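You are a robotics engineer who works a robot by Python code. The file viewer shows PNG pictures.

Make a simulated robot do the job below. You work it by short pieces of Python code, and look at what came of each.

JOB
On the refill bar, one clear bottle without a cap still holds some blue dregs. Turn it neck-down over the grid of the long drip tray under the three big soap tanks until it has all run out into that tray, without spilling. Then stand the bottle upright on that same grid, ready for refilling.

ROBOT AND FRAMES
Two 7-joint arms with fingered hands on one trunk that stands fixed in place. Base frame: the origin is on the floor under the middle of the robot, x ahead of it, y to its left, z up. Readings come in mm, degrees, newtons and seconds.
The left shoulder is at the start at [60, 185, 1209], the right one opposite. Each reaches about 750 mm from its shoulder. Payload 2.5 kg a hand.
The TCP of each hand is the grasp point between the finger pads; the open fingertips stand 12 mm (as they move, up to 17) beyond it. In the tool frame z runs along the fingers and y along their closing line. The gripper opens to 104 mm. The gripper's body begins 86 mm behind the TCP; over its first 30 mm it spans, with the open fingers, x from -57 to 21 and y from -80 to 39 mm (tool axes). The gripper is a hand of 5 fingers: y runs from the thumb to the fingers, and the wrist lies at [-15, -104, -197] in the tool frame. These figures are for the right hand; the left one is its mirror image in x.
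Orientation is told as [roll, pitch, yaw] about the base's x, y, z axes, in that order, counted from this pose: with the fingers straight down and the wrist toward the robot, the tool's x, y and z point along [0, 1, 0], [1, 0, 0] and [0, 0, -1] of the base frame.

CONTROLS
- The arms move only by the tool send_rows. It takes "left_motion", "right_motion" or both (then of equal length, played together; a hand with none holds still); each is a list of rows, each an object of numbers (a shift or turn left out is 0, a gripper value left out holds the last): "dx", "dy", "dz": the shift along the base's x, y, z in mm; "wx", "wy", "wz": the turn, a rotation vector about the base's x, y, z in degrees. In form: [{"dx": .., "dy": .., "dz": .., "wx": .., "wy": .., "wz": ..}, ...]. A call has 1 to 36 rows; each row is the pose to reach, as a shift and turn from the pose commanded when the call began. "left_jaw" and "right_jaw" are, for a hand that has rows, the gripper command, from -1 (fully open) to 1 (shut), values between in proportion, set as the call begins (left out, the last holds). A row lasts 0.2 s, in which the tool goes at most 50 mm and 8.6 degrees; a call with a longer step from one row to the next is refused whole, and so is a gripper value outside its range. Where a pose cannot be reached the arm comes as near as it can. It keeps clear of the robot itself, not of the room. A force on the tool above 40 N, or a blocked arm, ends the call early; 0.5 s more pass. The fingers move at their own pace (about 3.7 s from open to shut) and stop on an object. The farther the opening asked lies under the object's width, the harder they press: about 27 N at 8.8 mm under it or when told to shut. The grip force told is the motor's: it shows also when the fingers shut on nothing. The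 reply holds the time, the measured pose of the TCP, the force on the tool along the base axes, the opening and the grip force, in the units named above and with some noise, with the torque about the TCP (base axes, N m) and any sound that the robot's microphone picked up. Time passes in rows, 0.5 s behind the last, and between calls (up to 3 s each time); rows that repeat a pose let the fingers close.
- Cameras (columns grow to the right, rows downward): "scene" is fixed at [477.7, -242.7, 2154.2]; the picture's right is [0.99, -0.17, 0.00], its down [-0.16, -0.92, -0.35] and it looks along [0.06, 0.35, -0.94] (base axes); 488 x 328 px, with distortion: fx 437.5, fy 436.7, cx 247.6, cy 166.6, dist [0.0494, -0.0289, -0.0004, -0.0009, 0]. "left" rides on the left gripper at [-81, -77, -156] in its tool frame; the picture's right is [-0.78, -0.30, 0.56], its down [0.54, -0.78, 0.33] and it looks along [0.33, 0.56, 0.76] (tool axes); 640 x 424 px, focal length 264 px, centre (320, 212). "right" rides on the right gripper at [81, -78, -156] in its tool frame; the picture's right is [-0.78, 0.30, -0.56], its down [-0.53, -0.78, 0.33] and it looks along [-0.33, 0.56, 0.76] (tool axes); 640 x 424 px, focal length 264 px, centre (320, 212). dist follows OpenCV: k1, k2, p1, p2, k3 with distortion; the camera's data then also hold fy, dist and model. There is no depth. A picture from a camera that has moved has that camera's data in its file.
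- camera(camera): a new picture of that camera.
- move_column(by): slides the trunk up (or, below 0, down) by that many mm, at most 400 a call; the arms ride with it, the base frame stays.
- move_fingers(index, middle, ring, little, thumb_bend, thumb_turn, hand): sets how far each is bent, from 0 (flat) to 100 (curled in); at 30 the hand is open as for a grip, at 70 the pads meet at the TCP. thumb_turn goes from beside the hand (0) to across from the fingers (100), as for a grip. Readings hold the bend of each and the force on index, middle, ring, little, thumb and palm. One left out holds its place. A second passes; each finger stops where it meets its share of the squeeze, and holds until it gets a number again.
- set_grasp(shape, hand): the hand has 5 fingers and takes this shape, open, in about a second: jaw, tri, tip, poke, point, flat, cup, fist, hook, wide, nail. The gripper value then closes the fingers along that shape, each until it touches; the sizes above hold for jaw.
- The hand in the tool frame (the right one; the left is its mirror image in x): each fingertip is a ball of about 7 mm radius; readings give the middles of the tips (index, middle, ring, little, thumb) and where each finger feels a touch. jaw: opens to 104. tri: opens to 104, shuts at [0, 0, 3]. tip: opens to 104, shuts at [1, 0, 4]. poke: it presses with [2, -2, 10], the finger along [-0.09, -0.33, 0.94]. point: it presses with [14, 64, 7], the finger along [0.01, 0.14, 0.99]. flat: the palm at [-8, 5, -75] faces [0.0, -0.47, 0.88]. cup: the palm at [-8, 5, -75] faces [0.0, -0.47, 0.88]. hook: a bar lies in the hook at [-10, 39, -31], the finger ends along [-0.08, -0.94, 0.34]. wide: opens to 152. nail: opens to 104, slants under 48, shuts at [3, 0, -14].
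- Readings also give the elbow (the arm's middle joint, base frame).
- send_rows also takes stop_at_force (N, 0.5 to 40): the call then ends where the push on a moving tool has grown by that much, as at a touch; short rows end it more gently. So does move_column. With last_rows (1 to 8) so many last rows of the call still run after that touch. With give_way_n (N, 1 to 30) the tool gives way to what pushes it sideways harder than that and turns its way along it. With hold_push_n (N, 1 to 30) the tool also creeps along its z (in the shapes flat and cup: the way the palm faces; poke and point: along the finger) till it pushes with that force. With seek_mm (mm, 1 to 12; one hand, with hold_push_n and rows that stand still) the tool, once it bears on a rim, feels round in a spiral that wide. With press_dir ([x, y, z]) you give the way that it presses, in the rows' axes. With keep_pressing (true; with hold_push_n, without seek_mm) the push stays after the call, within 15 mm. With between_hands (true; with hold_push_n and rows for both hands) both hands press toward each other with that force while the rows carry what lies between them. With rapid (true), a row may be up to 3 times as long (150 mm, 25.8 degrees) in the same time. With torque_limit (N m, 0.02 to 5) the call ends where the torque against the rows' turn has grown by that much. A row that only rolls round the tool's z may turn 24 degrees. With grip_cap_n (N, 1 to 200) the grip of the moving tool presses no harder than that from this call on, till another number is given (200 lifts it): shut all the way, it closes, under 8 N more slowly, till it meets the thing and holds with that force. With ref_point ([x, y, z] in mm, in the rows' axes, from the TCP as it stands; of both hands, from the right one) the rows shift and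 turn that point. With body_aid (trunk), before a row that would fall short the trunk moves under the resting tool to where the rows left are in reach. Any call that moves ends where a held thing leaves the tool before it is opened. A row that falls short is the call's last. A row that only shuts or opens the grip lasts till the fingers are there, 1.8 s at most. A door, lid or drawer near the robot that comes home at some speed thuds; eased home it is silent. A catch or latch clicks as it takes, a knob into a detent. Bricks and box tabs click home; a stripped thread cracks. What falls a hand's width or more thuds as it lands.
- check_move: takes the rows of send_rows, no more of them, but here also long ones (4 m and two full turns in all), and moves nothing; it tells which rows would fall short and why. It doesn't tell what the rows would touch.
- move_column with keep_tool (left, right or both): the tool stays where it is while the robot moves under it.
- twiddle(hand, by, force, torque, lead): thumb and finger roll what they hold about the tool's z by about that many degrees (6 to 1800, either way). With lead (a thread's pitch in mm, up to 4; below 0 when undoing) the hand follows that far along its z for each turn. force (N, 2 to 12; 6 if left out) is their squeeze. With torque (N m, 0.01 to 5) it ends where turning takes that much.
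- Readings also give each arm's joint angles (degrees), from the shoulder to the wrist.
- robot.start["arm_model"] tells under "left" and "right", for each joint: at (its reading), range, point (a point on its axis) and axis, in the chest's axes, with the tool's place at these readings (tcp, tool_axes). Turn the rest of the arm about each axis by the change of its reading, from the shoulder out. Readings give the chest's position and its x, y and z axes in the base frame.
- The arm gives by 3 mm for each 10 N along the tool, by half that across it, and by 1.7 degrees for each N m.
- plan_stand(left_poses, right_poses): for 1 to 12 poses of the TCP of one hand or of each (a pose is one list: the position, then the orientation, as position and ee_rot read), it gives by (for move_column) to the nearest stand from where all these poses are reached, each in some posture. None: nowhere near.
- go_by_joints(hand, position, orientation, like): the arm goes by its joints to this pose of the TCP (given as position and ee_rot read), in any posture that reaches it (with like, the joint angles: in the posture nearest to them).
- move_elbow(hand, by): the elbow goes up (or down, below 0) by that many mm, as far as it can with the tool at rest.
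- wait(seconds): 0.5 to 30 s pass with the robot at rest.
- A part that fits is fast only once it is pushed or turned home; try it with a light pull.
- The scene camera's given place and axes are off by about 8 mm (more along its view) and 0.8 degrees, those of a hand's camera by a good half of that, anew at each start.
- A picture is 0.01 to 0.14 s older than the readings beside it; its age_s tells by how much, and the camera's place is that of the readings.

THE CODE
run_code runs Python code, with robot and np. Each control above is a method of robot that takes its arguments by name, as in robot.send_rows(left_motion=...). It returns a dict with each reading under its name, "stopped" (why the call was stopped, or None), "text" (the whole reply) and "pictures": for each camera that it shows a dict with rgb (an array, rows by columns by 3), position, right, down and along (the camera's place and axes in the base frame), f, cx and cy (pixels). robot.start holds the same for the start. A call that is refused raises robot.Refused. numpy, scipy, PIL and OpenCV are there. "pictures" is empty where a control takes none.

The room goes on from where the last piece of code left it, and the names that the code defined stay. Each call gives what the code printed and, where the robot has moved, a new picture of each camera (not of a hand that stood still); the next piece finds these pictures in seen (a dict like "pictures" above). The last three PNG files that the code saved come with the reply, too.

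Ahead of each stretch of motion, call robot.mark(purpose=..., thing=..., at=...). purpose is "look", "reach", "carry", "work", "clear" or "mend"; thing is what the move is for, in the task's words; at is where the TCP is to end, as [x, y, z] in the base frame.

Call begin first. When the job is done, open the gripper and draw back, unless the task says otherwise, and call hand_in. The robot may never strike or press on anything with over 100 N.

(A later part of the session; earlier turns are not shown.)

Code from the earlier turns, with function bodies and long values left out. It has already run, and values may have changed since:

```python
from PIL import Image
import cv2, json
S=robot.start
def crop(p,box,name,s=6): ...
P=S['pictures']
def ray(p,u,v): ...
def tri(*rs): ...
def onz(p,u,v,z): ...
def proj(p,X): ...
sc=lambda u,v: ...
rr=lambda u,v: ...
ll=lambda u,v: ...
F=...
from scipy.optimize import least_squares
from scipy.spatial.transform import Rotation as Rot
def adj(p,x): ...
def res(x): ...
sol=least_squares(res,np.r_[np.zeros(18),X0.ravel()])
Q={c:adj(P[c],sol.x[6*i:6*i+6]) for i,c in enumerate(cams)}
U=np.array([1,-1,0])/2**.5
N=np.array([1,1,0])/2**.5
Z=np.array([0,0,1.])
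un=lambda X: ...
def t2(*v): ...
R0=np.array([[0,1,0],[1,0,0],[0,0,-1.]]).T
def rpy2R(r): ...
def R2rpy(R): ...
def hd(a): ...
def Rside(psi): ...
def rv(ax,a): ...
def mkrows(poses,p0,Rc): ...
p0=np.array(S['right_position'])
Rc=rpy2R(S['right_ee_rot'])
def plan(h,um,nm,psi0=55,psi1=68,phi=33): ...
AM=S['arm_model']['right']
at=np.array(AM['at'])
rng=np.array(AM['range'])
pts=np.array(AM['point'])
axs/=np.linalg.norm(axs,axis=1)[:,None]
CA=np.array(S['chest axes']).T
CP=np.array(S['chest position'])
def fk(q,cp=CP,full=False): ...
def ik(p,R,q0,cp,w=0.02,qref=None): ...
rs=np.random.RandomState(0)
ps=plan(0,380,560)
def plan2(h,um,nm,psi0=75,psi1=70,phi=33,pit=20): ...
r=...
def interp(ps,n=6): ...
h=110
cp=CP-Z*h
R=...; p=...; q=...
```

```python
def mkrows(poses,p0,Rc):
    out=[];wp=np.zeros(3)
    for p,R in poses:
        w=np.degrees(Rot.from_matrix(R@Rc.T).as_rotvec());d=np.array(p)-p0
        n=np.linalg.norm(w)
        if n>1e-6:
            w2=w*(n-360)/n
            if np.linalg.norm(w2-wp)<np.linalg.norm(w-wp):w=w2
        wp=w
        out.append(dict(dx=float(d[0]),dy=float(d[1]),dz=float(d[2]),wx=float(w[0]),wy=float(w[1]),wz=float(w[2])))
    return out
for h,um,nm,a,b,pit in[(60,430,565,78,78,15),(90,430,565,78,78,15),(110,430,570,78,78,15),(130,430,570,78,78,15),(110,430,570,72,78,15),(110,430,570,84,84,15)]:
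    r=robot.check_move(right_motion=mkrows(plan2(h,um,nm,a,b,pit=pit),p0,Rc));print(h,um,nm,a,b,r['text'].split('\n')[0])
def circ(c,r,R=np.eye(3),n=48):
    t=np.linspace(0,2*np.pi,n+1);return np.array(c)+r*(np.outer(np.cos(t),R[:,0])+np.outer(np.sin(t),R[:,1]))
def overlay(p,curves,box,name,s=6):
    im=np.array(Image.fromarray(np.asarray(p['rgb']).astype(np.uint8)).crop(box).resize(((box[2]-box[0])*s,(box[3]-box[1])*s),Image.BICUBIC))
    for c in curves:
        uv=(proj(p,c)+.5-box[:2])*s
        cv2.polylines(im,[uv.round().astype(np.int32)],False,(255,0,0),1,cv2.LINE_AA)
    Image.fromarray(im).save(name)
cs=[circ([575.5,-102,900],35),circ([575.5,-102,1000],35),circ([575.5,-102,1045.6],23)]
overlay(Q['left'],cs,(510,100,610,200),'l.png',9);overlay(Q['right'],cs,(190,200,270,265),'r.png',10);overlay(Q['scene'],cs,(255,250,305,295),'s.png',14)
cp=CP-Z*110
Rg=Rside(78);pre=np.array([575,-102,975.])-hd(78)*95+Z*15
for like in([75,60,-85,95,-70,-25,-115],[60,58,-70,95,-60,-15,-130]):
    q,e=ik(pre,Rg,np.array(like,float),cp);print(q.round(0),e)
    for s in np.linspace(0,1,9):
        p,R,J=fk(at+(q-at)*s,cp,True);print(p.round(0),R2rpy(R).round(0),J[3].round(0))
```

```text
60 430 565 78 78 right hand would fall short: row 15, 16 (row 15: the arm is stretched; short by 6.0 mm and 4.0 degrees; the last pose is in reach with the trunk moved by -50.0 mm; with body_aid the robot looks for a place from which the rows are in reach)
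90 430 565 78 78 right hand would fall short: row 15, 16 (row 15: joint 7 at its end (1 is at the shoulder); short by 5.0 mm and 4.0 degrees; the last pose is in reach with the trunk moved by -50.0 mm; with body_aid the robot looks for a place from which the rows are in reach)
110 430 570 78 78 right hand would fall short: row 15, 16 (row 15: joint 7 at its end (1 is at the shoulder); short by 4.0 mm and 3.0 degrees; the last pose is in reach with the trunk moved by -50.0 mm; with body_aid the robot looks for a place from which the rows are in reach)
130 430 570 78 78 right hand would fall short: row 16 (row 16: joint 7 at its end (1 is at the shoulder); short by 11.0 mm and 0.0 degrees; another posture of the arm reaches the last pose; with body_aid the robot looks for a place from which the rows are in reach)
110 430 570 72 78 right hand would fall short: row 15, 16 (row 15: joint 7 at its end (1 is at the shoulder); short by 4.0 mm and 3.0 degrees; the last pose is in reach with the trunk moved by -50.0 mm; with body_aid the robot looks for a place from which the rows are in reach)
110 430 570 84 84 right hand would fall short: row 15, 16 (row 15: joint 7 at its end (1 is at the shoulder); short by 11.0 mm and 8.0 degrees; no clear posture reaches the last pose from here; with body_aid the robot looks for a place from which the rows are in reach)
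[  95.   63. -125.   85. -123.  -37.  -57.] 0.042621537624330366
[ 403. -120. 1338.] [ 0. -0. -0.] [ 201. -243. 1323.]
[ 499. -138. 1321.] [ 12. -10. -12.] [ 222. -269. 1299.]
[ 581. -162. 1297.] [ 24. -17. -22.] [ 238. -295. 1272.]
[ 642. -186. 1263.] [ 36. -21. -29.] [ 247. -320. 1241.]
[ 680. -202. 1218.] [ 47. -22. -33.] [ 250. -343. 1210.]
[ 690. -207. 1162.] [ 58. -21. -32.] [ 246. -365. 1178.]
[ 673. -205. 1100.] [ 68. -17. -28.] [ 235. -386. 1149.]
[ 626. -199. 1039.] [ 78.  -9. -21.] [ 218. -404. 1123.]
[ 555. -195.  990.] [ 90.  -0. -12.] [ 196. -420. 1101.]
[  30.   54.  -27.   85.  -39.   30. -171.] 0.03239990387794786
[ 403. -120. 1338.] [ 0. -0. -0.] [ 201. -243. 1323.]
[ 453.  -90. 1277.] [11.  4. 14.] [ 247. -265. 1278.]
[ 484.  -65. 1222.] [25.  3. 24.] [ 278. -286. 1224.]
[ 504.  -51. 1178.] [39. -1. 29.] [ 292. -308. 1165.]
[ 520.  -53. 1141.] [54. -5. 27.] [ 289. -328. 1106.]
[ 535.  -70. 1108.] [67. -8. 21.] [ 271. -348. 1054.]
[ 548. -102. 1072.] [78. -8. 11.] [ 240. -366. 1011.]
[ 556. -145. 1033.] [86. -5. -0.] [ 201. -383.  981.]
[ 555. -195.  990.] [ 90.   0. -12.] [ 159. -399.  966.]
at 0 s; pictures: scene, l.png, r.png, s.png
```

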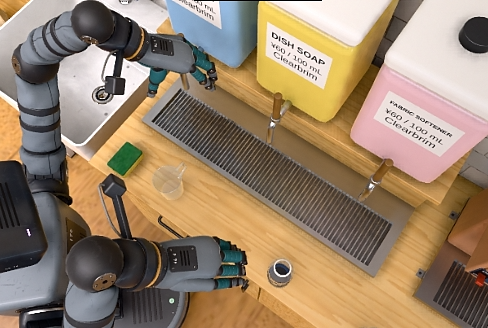

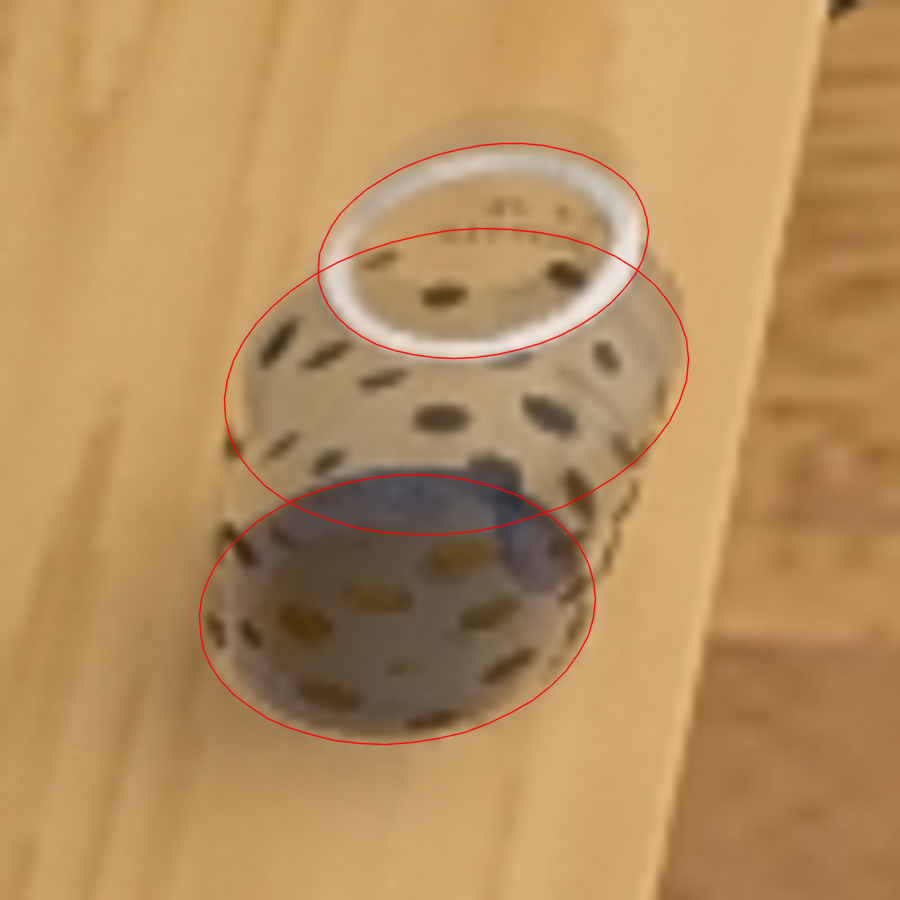

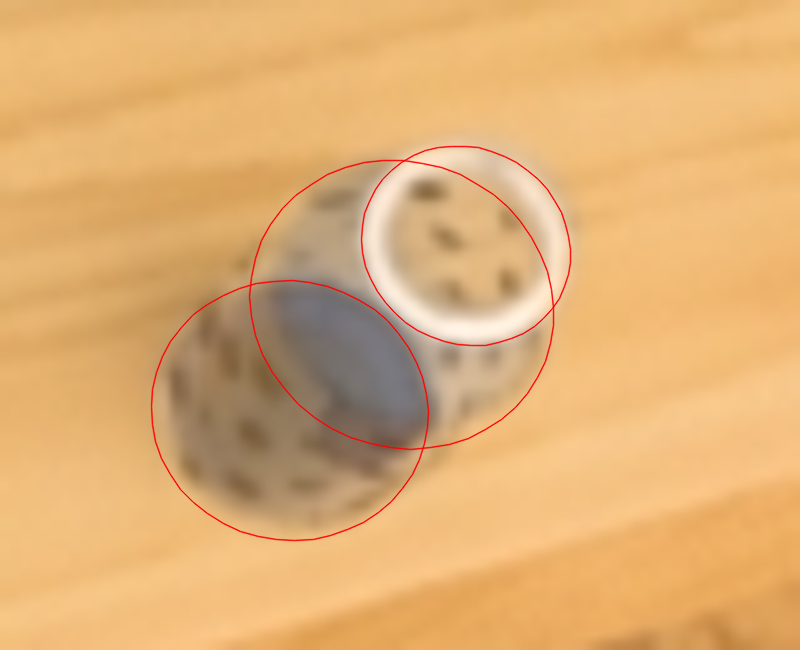

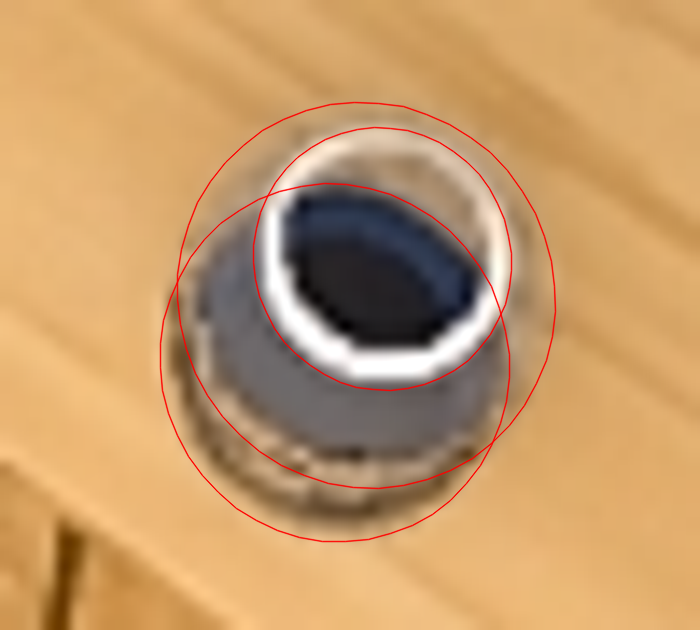

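```python
def show(r,keys=('stopped','clock','right_position','right_ee_rot','right_force','right_wrist_torque','right_grip_width','right_gripper_force','right_joint angles','right_elbow','chest position')):
    for k in keys:
        if k in r:print(k,r[k])
def ss(n):
    t=np.arange(1,n+1)/n;return 3*t**2-2*t**3
pl=plan2(110,405,568,78,78,pit=15)
pl[-2]=(pl[-2][0]-U*55,pl[-2][1]);pl[-1]=(pl[-1][0]-U*55,pl[-1][1])
c=robot.check_move(right_motion=mkrows(pl,p0,Rc));print(c['text'].split('\n')[0])
if 'row' not in str(c.get('right hand would fall short','')) or 'no row' in str(c.get('right hand would fall short','')):
    robot.mark(purpose='reach',thing='clear bottle without a cap',at=[575,-102,975])
    r=robot.move_column(by=-110);show(r)
    pc=np.array(r['right_position']);Rc=rpy2R(r['right_ee_rot'])
    w=Rot.from_matrix(Rg@Rc.T).as_rotvec()
    ctrl=pre-hd(78)*50+Z*90-np.array([30,0,0])
    path=[((1-s)**2*pc+2*s*(1-s)*ctrl+s*s*pre,Rot.from_rotvec(w*s).as_matrix()@Rc) for s in ss(18)]
    rows=mkrows(path,pc,Rc)
    c=robot.check_move(right_motion=rows);print(c['text'])
    if 'row ' not in str(c.get('right hand would fall short','')):
        r=robot.send_rows(right_motion=rows,right_jaw=-1);show(r)
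```

```text
every row is in reach
stopped None
clock 1.9
right_position [406.6, -118.3, 1335.6]
right_ee_rot [0.0, 0.2, -0.1]
right_force [-0.5, -0.8, -0.4]
right_wrist_torque [-0.02, -0.01, 0.03]
right_grip_width 103.8
right_gripper_force 0.2
right_joint angles [146.6, 16.0, -77.9, 46.0, -88.1, 115.5, -147.4]
right_elbow [202.0, -240.1, 1319.8]
chest position [2.4, 0.2, 1100.4]
every row is in reach
right fingertips at the last pose, as now bent (base frame): [[612.0, -205.0, 996.0], [613.0, -204.0, 979.0], [613.0, -208.0, 962.0], [607.0, -226.0, 947.0], [498.0, -181.0, 990.0]]
stopped None
clock 6.6
right_position [555.2, -195.2, 990.8]
right_ee_rot [90.2, 0.1, -11.8]
right_force [0.1, 0.8, 0.3]
right_wrist_torque [-0.02, -0.01, -0.03]
right_grip_width 103.8
right_gripper_force 0.0
right_joint angles [30.6, 56.2, -29.4, 86.0, -34.7, 28.8, -173.4]
right_elbow [156.1, -401.9, 969.6]
chest position [3.9, 0.3, 1099.4]
at 7 s; pictures: scene, right, left
```

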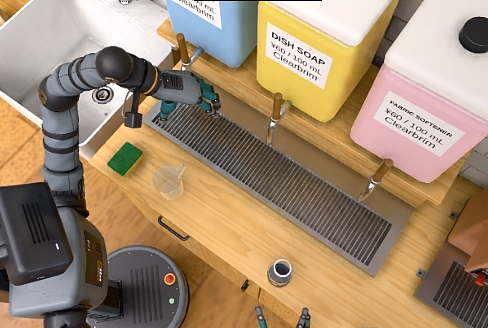

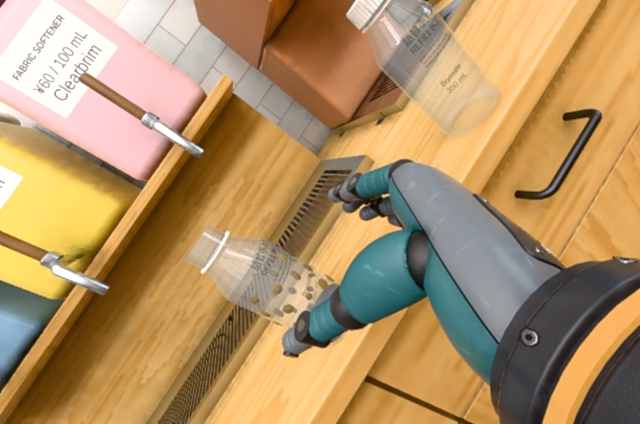

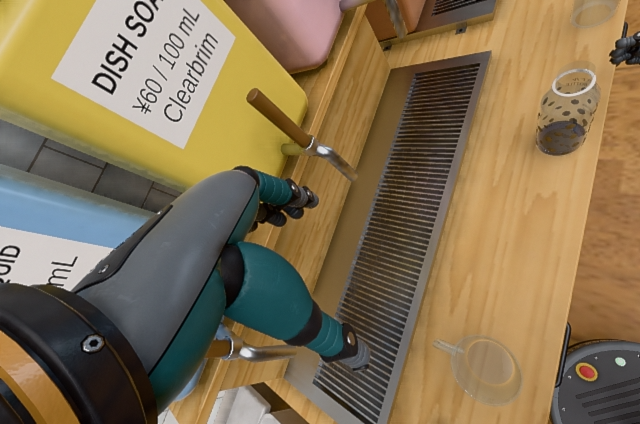

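```python
P2={k:dict(v) for k,v in seen.items()};r2=r
for k,p in P2.items():print(k,{a:b for a,b in p.items() if a!='rgb'})
crop(P2['right'],(60,120,400,360),'r.png',4)
crop(P2['left'],(300,0,640,424),'l.png',3)
crop(P2['scene'],(240,250,330,328),'s.png',12)
```

```text
scene {'position': array([ 477.7, -242.7, 2154.2]), 'right': array([ 0.99, -0.17,  0.  ]), 'down': array([-0.16, -0.92, -0.35]), 'along': array([ 0.06,  0.35, -0.94]), 'f': 437.5, 'cx': 247.6, 'cy': 166.6, 'fy': 436.7, 'dist': array([ 0.05, -0.03, -0.  , -0.  ,  0.  ]), 'model': 'radial', 'age_s': 0.033}
right {'position': array([ 445.7, -331. , 1071.6]), 'right': array([ 0.17, -0.6 , -0.78]), 'down': array([-0.69,  0.49, -0.53]), 'along': array([ 0.7 ,  0.63, -0.33]), 'f': 264.4, 'cx': 320.0, 'cy': 212.0, 'age_s': 0.044}
left {'position': array([ 333.3,  144.3, 1458.4]), 'right': array([-0.3 , -0.78, -0.55]), 'down': array([-0.78,  0.53, -0.33]), 'along': array([ 0.55,  0.33, -0.76]), 'f': 264.4, 'cx': 320.0, 'cy': 212.0, 'age_s': 0.044}
at 7 s; pictures: r.png, l.png, s.png
```

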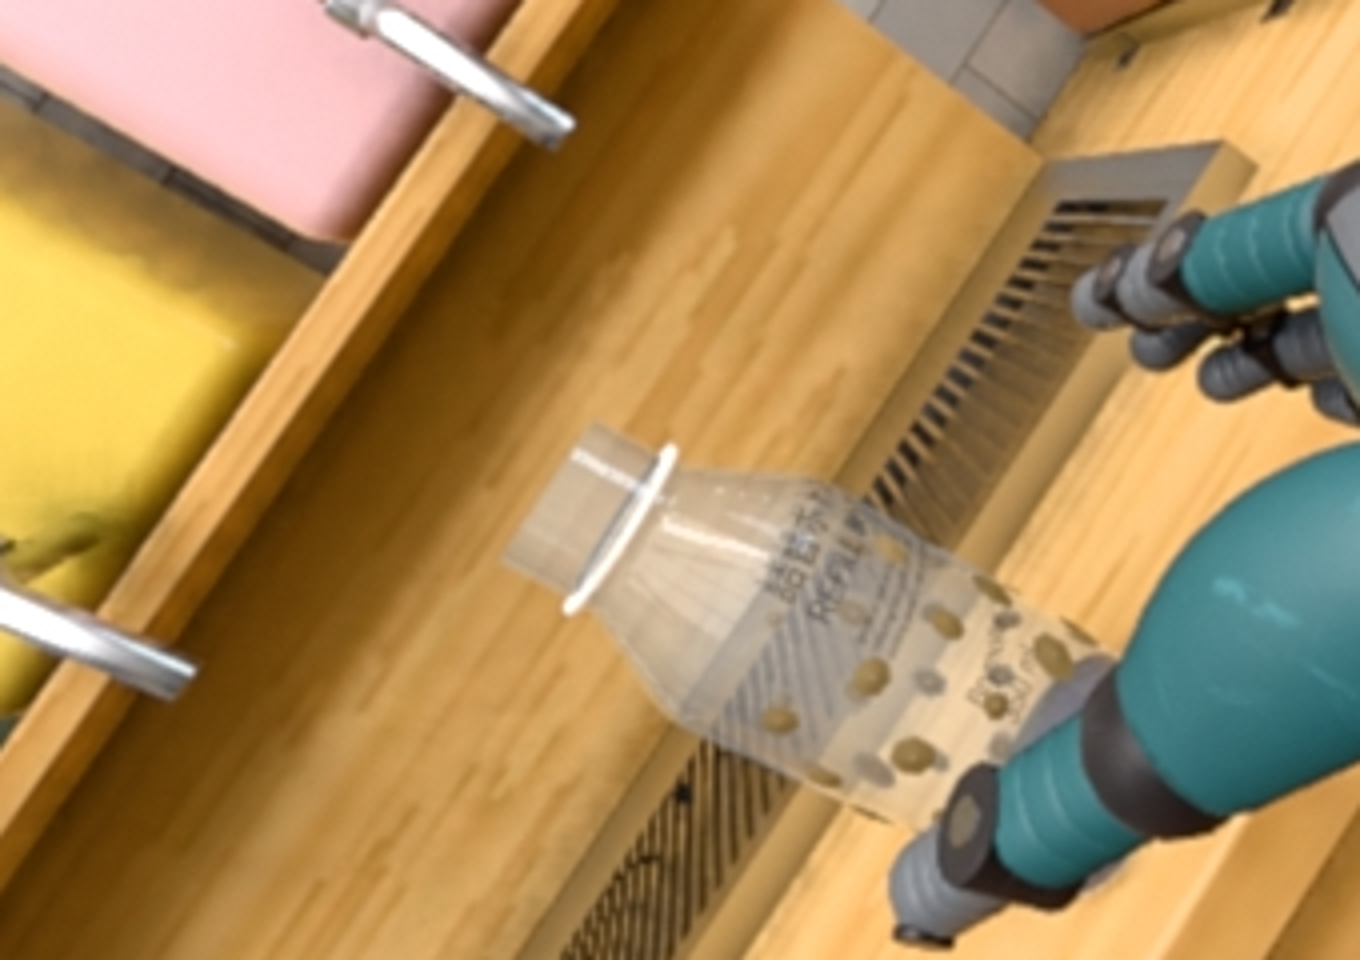

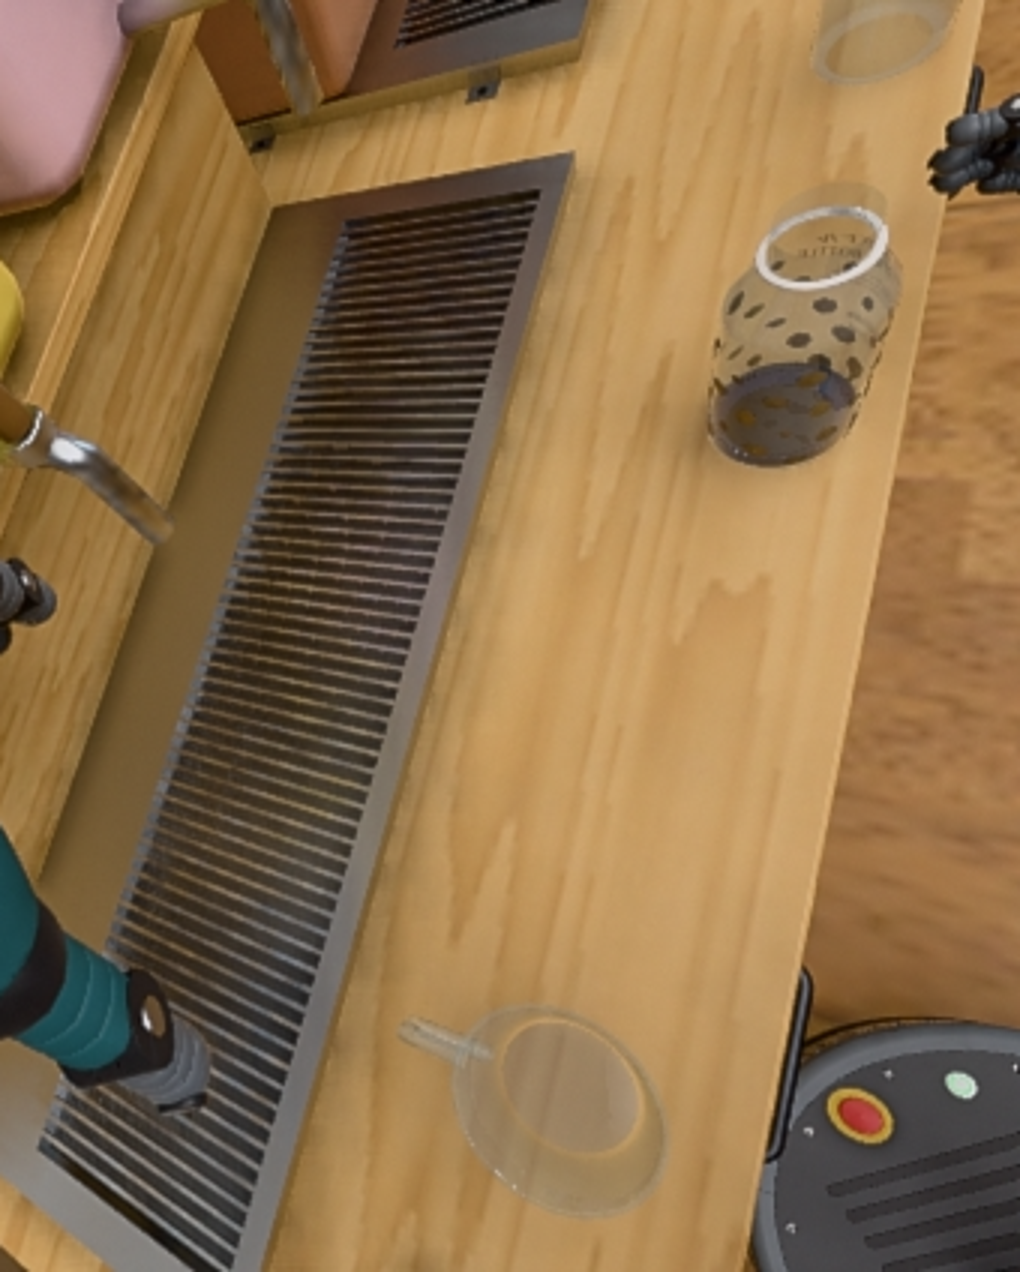

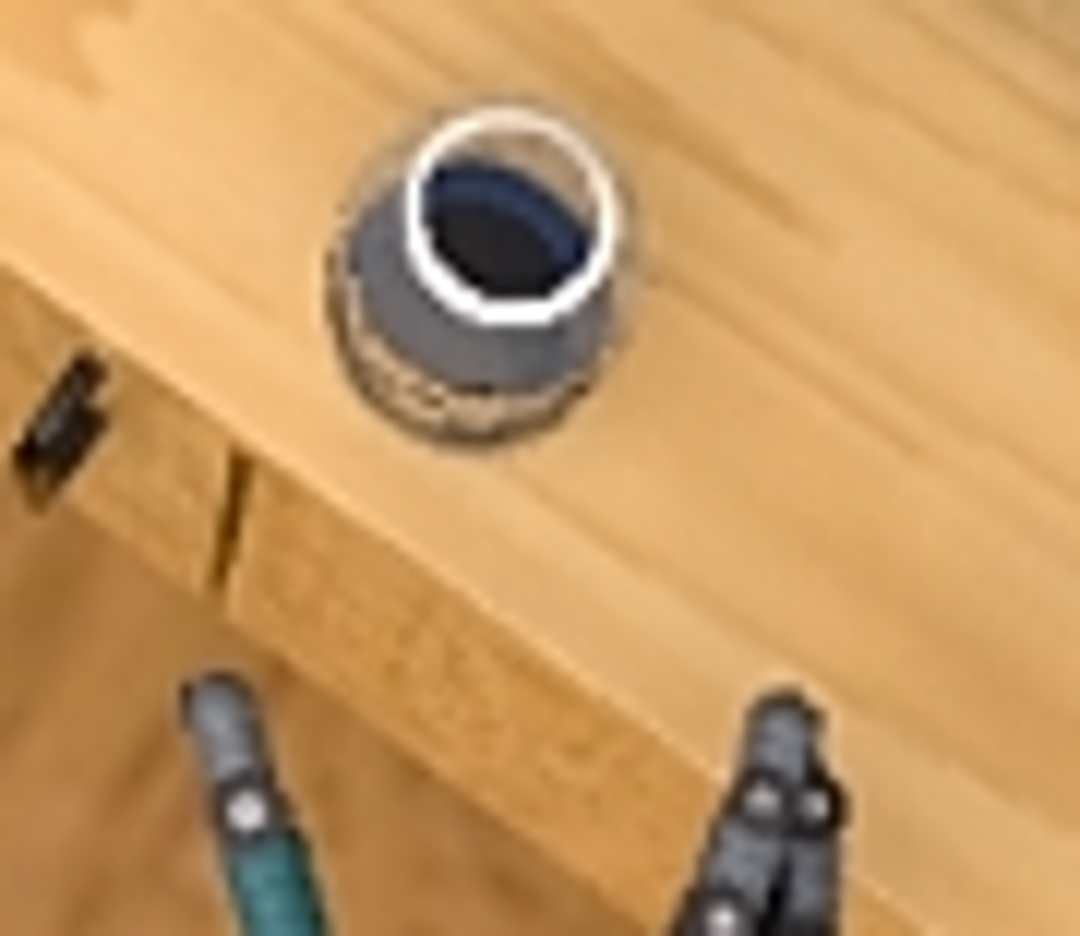

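```python
V={'scene':P['scene'],'right':P['right'],'left':P['left'],'right2':P2['right'],'left2':P2['left']}
r2_=lambda u,v:('right2',60+u/4,120+v/4)
l2=lambda u,v:('left2',300+u/3,v/3)
G={k:list(v) for k,v in F.items()}
G['tray_fr']+=[r2_(1224,141),l2(574,152)]
G['tray_br']+=[r2_(1043,163),l2(272,208)]
G['grid_fr']+=[r2_(1168,200),l2(541,189)]
G['grid_br']+=[r2_(1060,200),l2(343,221)]
G['grid_fl']+=[l2(236,1274)]
G['grid_bl']+=[l2(38,1150)]
G['tap3spout']+=[r2_(562,136),l2(308,108)]
G['tap2spout']+=[r2_(185,685),l2(163,534)]
G['screw1']+=[l2(482,91)]
G['screw2']+=[l2(260,145)]
G['mouth']+=[r2_(620,529),l2(823,247)]
def adjc(p,x):
    q=dict(p);M=np.array([p['right'],p['down'],p['along']]).T
    M2=M@Rot.from_rotvec(np.radians(x[3:])).as_matrix()
    q['position']=np.array(p['position'])+M@x[:3];q['right'],q['down'],q['along']=M2.T
    return q
ci=lambda c:0 if c[0]=='s' else 1 if c[0]=='r' else 2
keys=list(G);Rr=rpy2R(r2['right_ee_rot']);pr=np.array(r2['right_position']);tips=np.array(r2['right_fingertips'])@Rr.T+pr
def res2(x):
    W={c:adjc(V[c],x[6*ci(c):6*ci(c)+6]) for c in V}
    X=dict(zip(keys,x[18:].reshape(-1,3)));r=[]
    for k in keys:
        for c,u,w in G[k]: r+=list((proj(W[c],X[k])[0]-[u-.5,w-.5])/0.8)
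    r+=list((proj(W['scene'],tips[4])[0]-[240+222/12-.5,250+705/12-.5])/.7)+list((proj(W['scene'],tips[0])[0]-[240+780/12-.5,250+725/12-.5])/.7)
    zs=np.array([X[k][2] for k in keys[:6]]);r+=list((zs-zs.mean())/1.)
    r+=list(x[:6]/[6,6,10,.5,.5,.5])+list(x[6:12]/[3,3,4,.3,.3,.3])+list(x[12:18]/[3,3,4,.3,.3,.3])
    return np.array(r)
sol2=least_squares(res2,np.r_[np.zeros(18),sol.x[18:]])
cal=sol2.x[:18].reshape(3,6);print(cal,sol2.cost)
X=dict(zip(keys,sol2.x[18:].reshape(-1,3)))
for k in keys:print(k,X[k].round(1),un(X[k]))
W={c:adjc(V[c],cal[ci(c)]) for c in V}
bx,by=X['mouth'][:2]
cs=[circ([bx,by,900],32),circ([bx,by,1008],32),circ([bx,by,X['mouth'][2]],22),circ([bx,by,1062],19)]
f=X['tray_fr'];cs.append(np.array([f,f-Z*18]))
overlay(W['right2'],cs,(170,140,400,360),'r.png',5);overlay(W['left2'],cs,(520,50,620,170),'l.png',8);overlay(W['scene'],cs,(255,250,305,295),'s.png',14)
```

```text
[[-8.83 -5.13  0.23  0.16 -0.37 -0.  ]
 [-1.78 -0.94 -3.72 -0.15 -0.01 -0.27]
 [ 0.16 -3.39 -0.29 -0.06  0.03  0.11]] 40.40940999646318
tray_fr [ 826.  -147.6  921.7] [688.4 479.7 921.7]
tray_br [994.1  22.2 921.8] [687.2 718.6 921.8]
grid_fr [ 816.4 -116.1  921.7] [659.4 495.1 921.7]
grid_br [920.1 -10.8 921.6] [658.3 643.  921.6]
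grid_fl [269.4 424.8 921.4] [-109.9  490.9  921.4]
grid_bl [370.1 535.5 921.6] [-116.9  640.4  921.6]
tap3top [ 797.    35.6 1328.3] [ 538.4  588.8 1328.3]
tap3spout [ 783.7   21.  1134.4] [ 539.3  569.  1134.4]
tap3joint [ 798.    31.9 1228.2] [ 541.7  586.8 1228.2]
tap2top [ 606.7  224.1 1329.5] [ 270.5  587.5 1329.5]
tap2spout [ 592.   208.8 1132.3] [ 271.   566.3 1132.3]
tap2joint [ 605.1  221.1 1231.7] [ 271.6  584.2 1231.7]
screw1 [ 958.5 -157.   905.6] [788.8 566.8 905.6]
screw2 [1103.7  -13.   903.7] [789.6 771.2 903.7]
shelf [ 939.7  -32.9 1190.2] [ 687.7  641.2 1190.2]
mouth [ 571.2 -101.5 1049.6] [ 475.7  332.2 1049.6]
at 7 s; pictures: r.png, l.png, s.png
```

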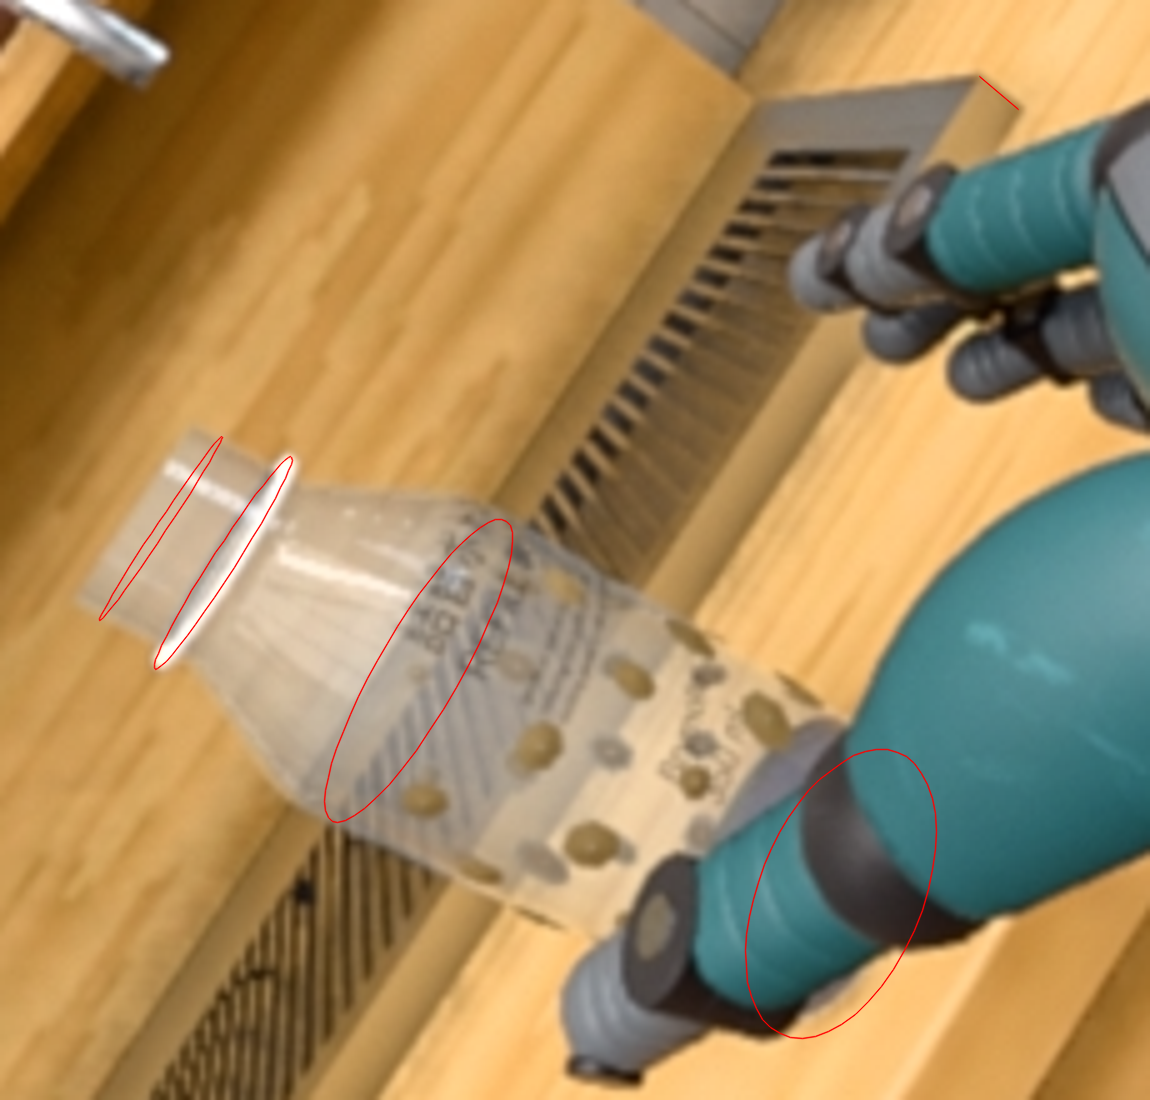

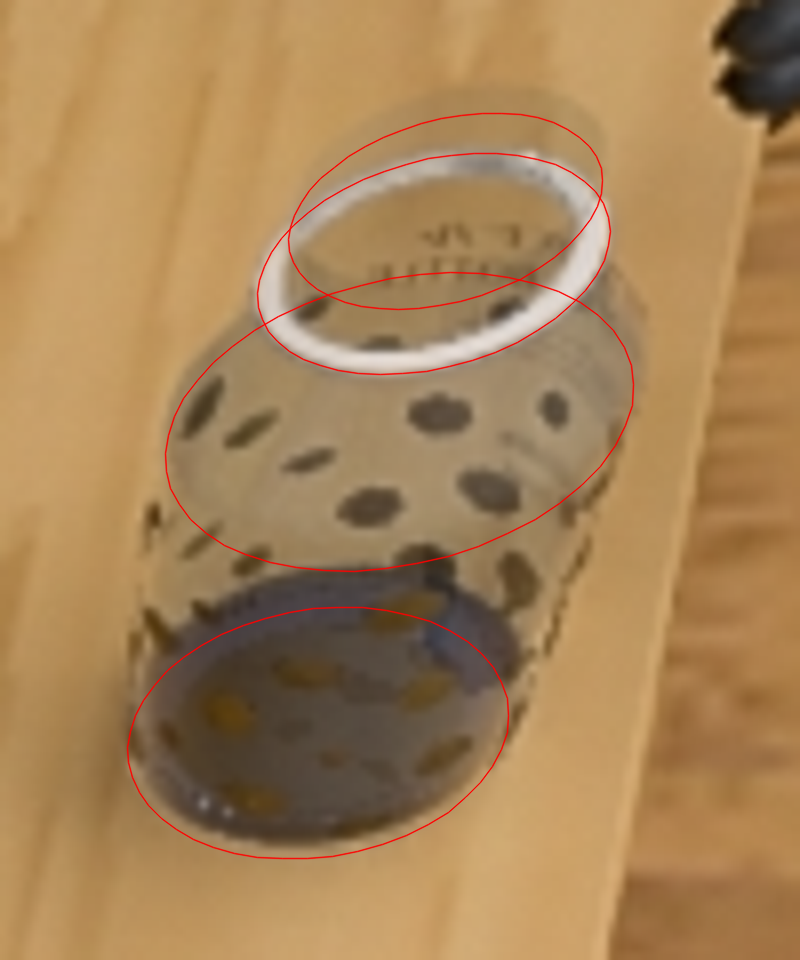

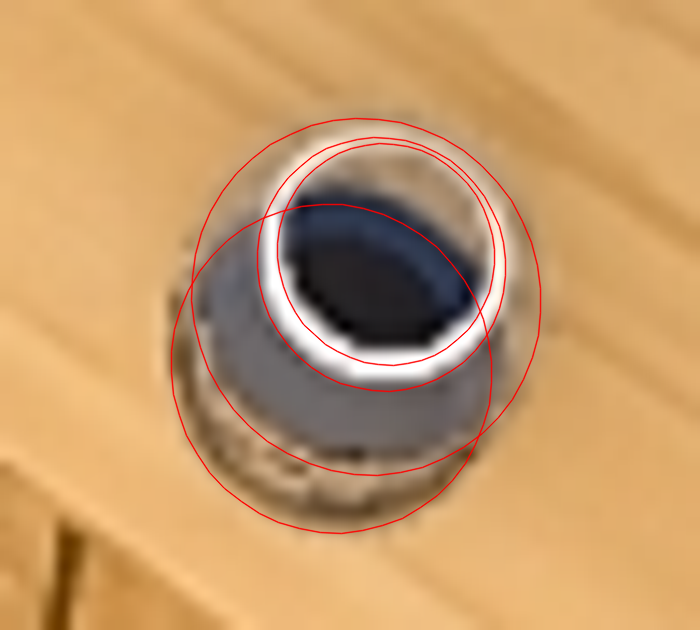

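```python
B=np.array([571.3,-101.5,982.]);ZT=922.;LM=85.
from scipy.interpolate import PchipInterpolator as PC
def pour_pose(th,psi=78,pit=15,nm=566):
    R=rv(hd(45),th)@Rside(psi)@rv([1,0,0],-pit*np.sin(np.radians(th)))
    zm=PC([0,30,60,90,105,120,150,175],[198,182,142,92,72,58,47,42])(th)
    um=PC([0,30,60,90,120,175],[350,383,405,415,415,410])(th)
    return um*U+nm*N+Z*(ZT+zm)-R[:,0]*LM,R
pl=[(B,Rg),(B+Z*53,Rg)]+[pour_pose(t) for t in(0,30,60,90,120,150,172,150,120,90,60,30,0)]
pl.append((pl[-1][0]-Z*38,Rg));pl.append((pl[-1][0]-hd(78)*90+Z*10,Rg))
c=robot.check_move(right_motion=mkrows(pl,pre,Rg));print(c['text'].split('\n')[0])
if c['text'].startswith('every'):
    robot.mark(purpose='reach',thing='clear bottle without a cap',at=B.tolist())
    path=[(pre+(B-pre)*[s,s,1-(1-s)**2],Rg) for s in ss(7)]
    r=robot.send_rows(right_motion=mkrows(path,pre,Rg),right_jaw=-0.85);show(r)
    if r['stopped'] is None and np.linalg.norm(np.array(r['right_position'])-B)<4:
        r=robot.send_rows(right_motion=[{}],right_jaw=1,grip_cap_n=15);print(r['text'])
```

```text
every row is in reach
stopped None
clock 9.0
right_position [570.7, -103.4, 982.4]
right_ee_rot [90.2, 0.1, -11.9]
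right_force [-0.4, -0.2, -0.3]
right_wrist_torque [0.0, -0.01, 0.0]
right_grip_width 95.8
right_gripper_force 0.0
right_joint angles [35.4, 45.5, -36.6, 90.6, -58.4, 17.0, -155.7]
right_elbow [184.3, -369.4, 946.6]
chest position [4.1, 0.2, 1099.4]
clock: 11.1
left_position: [409.3, 226.1, 1302.1]
left_ee_rot: [-0.2, 0.1, 0.1]
left_force: [1.1, -0.1, 0.9]
left_mean force: [-0.07, 0.11, -0.17]
left_wrist_torque: [0.0, 0.01, 0.01]
left_grip_width: 103.4
left_gripper_force: 0.0
left_shape: jaw
left_bend: [30.0, 30.0, 30.0, 30.0, 30.0, 97.0]
left_finger forces: [0.0, 0.0, 0.1, 0.0, 0.0, 0.1]
left_fingertips: [[-5.8, 58.0, 3.4], [11.3, 58.6, 4.0], [27.5, 60.8, 0.4], [43.4, 56.9, -19.0], [-0.1, -58.7, 2.0]]
left_joint angles: [-16.6, 146.4, 60.4, 61.8, 119.5, -97.6, 22.4]
left_elbow: [137.4, 320.7, 1321.1]
right_position: [570.8, -103.5, 982.8]
right_ee_rot: [90.2, 0.1, -11.8]
right_force: [-0.5, -0.1, -0.2]
right_mean force: [-0.03, -0.12, -0.04]
right_wrist_torque: [0.01, -0.01, 0.0]
right_grip_width: 57.6
right_gripper_force: 15.0
right_shape: jaw
right_bend: [47.0, 47.0, 48.0, 51.0, 49.0, 99.0]
right_finger forces: [7.4, 4.3, 1.9, 0.1, 13.5, 0.0]
right_fingertips: [[5.7, 36.7, 4.4], [-10.9, 36.9, 3.9], [-26.4, 35.9, -0.4], [-42.9, 33.9, -11.3], [1.1, -37.0, 3.1]]
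right_touch: [[5.8, 31.9, 2.8], [-11.0, 32.3, 3.0], [-27.1, 31.0, 1.5], -, [0.7, -31.5, 3.9]]
right_joint angles: [35.5, 45.4, -36.7, 90.6, -58.4, 17.1, -155.6]
right_elbow: [184.3, -369.4, 946.6]
right joints allow a turn about the tool's z of: [120.0, -10.0]
trunk travel left (down, up): [-654.0, 196.0]
chest position: [4.0, 0.2, 1099.4]
chest axes: [[1.0, 0.0, -0.0032], [0.0, 1.0, 0.0001], [0.0032, -0.0001, 1.0]]
at 11 s; pictures: scene, right
```

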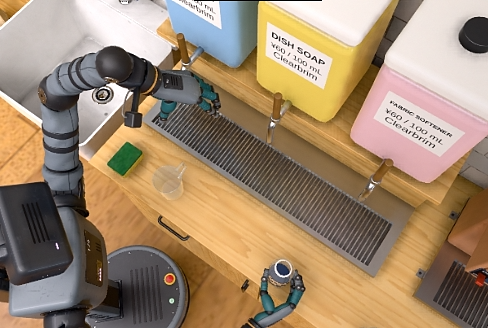

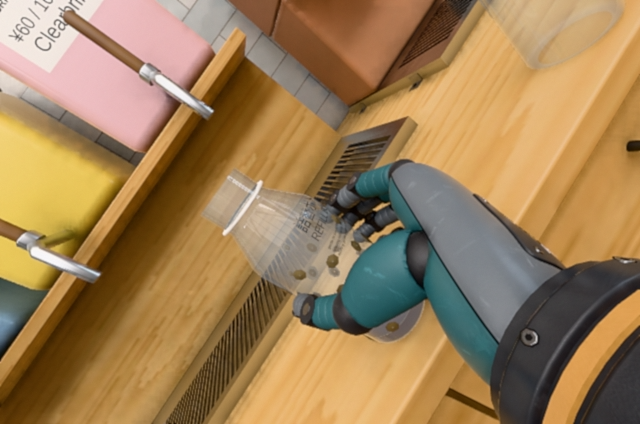

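```python
def pour_pose(th,psi=78,pit=15,nm=566):
    R=rv(hd(45),th)@Rside(psi)@rv([1,0,0],-pit*np.sin(np.radians(th)))
    zm=PC([0,30,60,90,105,120,150,175],[200,188,147,92,71,57,46,41])(th)
    um=PC([0,30,60,90,120,175],[350,383,405,415,415,410])(th)
    return um*U+nm*N+Z*(ZT+zm)-R[:,0]*LM,R
def bottle_curves(r):
    p=np.array(r['right_position']);R=rpy2R(r['right_ee_rot']);Rb=R[:,[1,2,0]]
    return [circ(p+R@[x,0,2],rad,Rb) for x,rad in[(-78,32),(34,32),(67,22),(85,19)]]
grip_pic=dict(seen['right']);r_grip=r
sm=lambda t:(lambda t:3*t*t-2*t**3)(np.clip(t,0,1))
pE,RE=pour_pose(45);n=20;path=[]
for t in np.arange(1,n+1)/n:
    a=sm((t-0.1)/0.9);b=sm(t/0.35)
    p=B+(pE-B)*[a,a,b]+Z*8*np.sin(np.pi*sm(t))
    path.append((p,pour_pose(45*sm((t-0.45)/0.55))[1]))
rest=[pour_pose(t) for t in(60,90,120,150,172,150,120,90,60,30,0)];rest.append((rest[-1][0]-Z*40,Rg))
c=robot.check_move(right_motion=mkrows(path+rest,B,Rg));print(c['text'].split('\n')[0])
if c['text'].startswith('every'):
    robot.mark(purpose='carry',thing='clear bottle without a cap, over the grid of the long drip tray',at=pE.round(0).tolist())
    r=robot.send_rows(right_motion=mkrows(path,B,Rg));show(r);print(r['right_finger forces'],r['right_touch']);print(pE,R2rpy(RE))
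    pic=robot.camera(camera='right')['pictures']['right']
    overlay(adjc(pic,cal[1]),bottle_curves(r),(170,130,460,370),'r.png',4)
    overlay(adjc(grip_pic,cal[1]),bottle_curves(r_grip),(170,130,460,370),'g.png',4)
```

```text
every row is in reach
stopped None
clock 16.4
right_position [636.3, 162.2, 1032.7]
right_ee_rot [110.7, 40.9, -15.1]
right_force [-0.1, -0.9, 0.0]
right_wrist_torque [0.0, 0.0, -0.02]
right_grip_width 57.1
right_gripper_force 15.2
right_joint angles [90.6, 5.6, -104.7, 70.7, 2.2, -29.5, -126.4]
right_elbow [333.9, -191.8, 1100.9]
chest position [4.7, 1.4, 1100.5]
[7.3, 4.4, 2.1, 0.6, 13.8, 0.1] [[6.6, 32.0, 2.8], [-11.5, 31.5, 2.8], [-27.3, 31.2, 2.5], [-42.2, 26.9, -11.1], [0.1, -31.5, 4.2]]
[ 637.44  163.   1032.95] [110.86  40.83 -14.77]
at 16 s; pictures: scene, right, r.png, g.png
```

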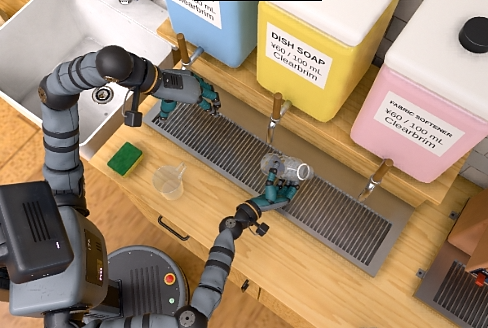

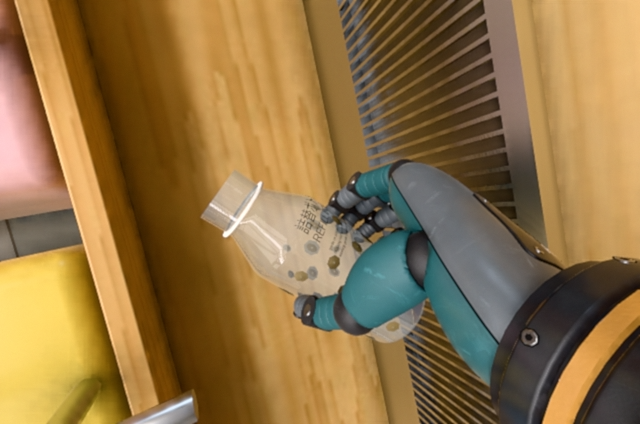

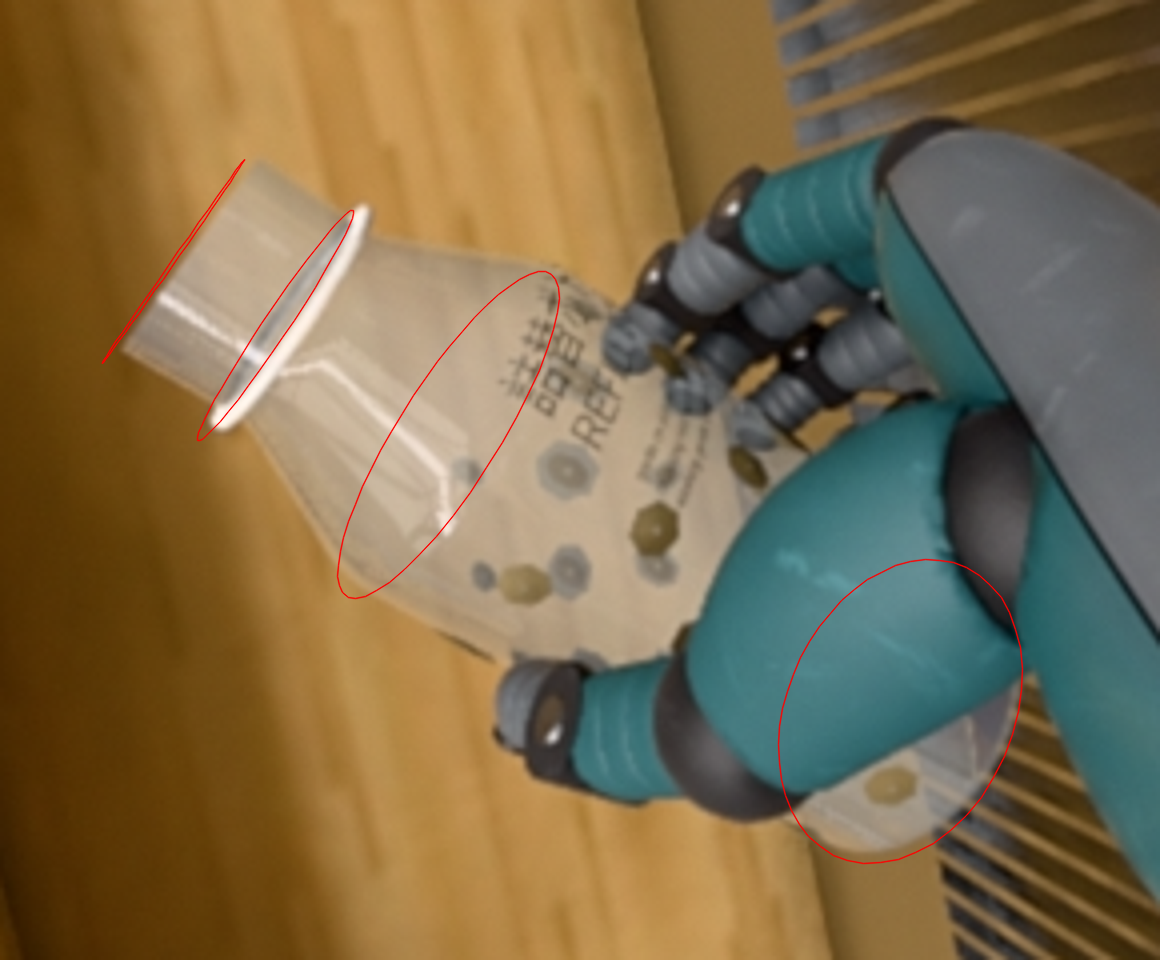

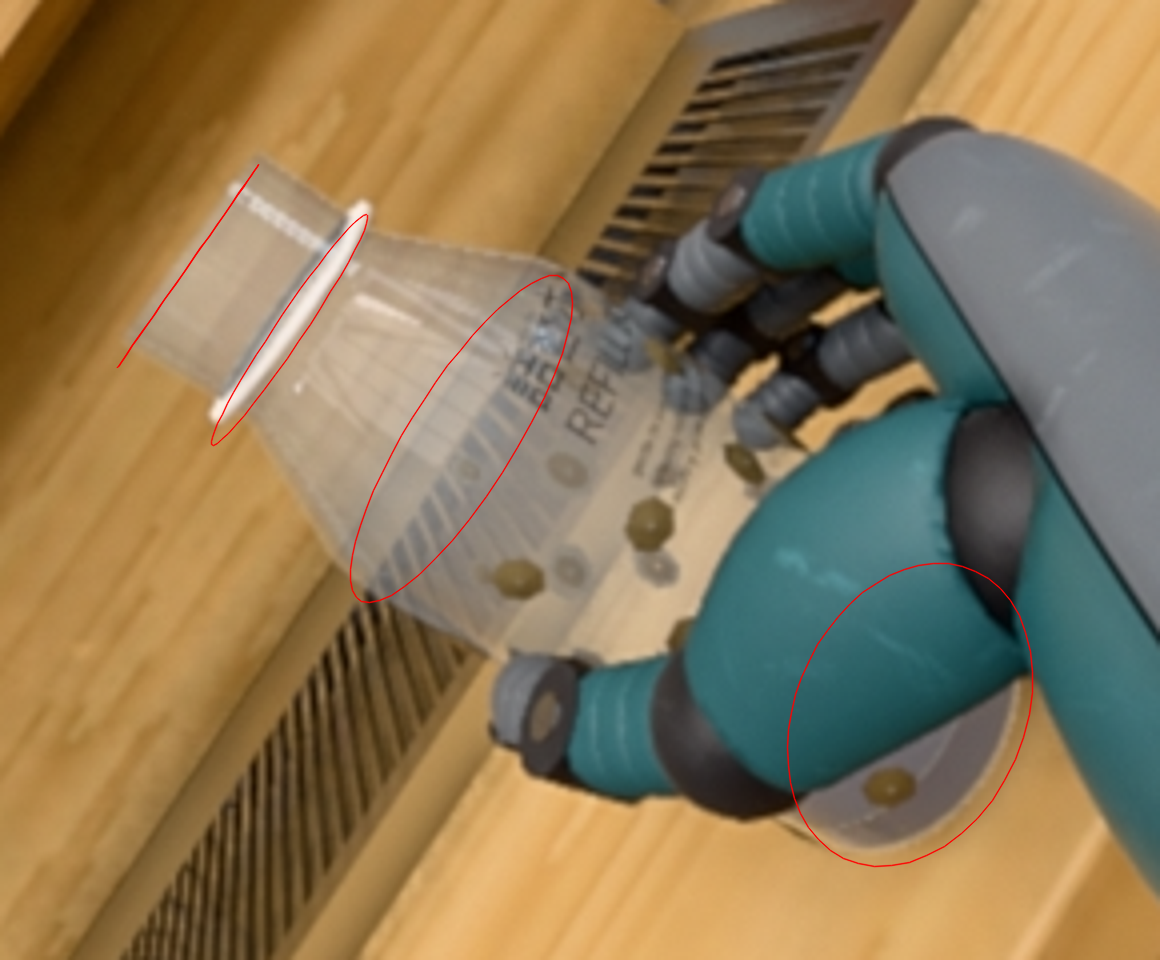

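```python
n=32
ths=PC([-2,0,3,9,15,21,28,32,34],[45,45,56,88,107,128,163,172,172])(np.arange(1,n+1))
path=[pour_pose(t) for t in ths];rows=mkrows(path,pE,RE)
c=robot.check_move(right_motion=rows);print(c['text'].split('\n')[0],np.diff(ths).max())
if c['text'].startswith('every'):
    pI,RI=path[-1]
    robot.mark(purpose='work',thing='pour the blue dregs from the bottle into the long drip tray',at=pI.round(0).tolist())
    r=robot.send_rows(right_motion=rows);show(r);print(pI,R2rpy(RI),r['right_finger forces'],[ (k,r[k]) for k in r if 'sound' in k])
    pa=r['pictures'].get('right') or robot.camera(camera='right')['pictures']['right']
    crop(pa,(60,60,460,380),'a.png',3)
    if r['stopped'] is None:
        w=robot.wait(seconds=3);print(w['right_mean force'])
        pb=robot.camera(camera='right')['pictures']['right'];crop(pb,(60,60,460,380),'b.png',3)
        crop(robot.camera(camera='scene')['pictures']['scene'],(200,110,400,290),'s.png',6)
```

```text
every row is in reach 5.898072012556526
stopped None
clock 23.9
right_position [682.3, 118.5, 1048.2]
right_ee_rot [-93.9, 7.0, 104.2]
right_force [0.6, -0.4, -0.1]
right_wrist_torque [-0.01, 0.05, 0.0]
right_grip_width 57.1
right_gripper_force 15.0
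right_joint angles [92.4, 8.8, -104.0, 58.5, 82.6, 9.9, -81.7]
right_elbow [330.1, -208.8, 1108.1]
chest position [4.8, 1.2, 1101.0]
[ 682.09  118.36 1047.58] [-94.13   6.86 103.84] [7.4, 4.2, 2.0, 0.3, 13.7, 0.0] []
[0.21, -0.11, -0.22]
at 28 s; pictures: scene, right, a.png, b.png, s.png
```

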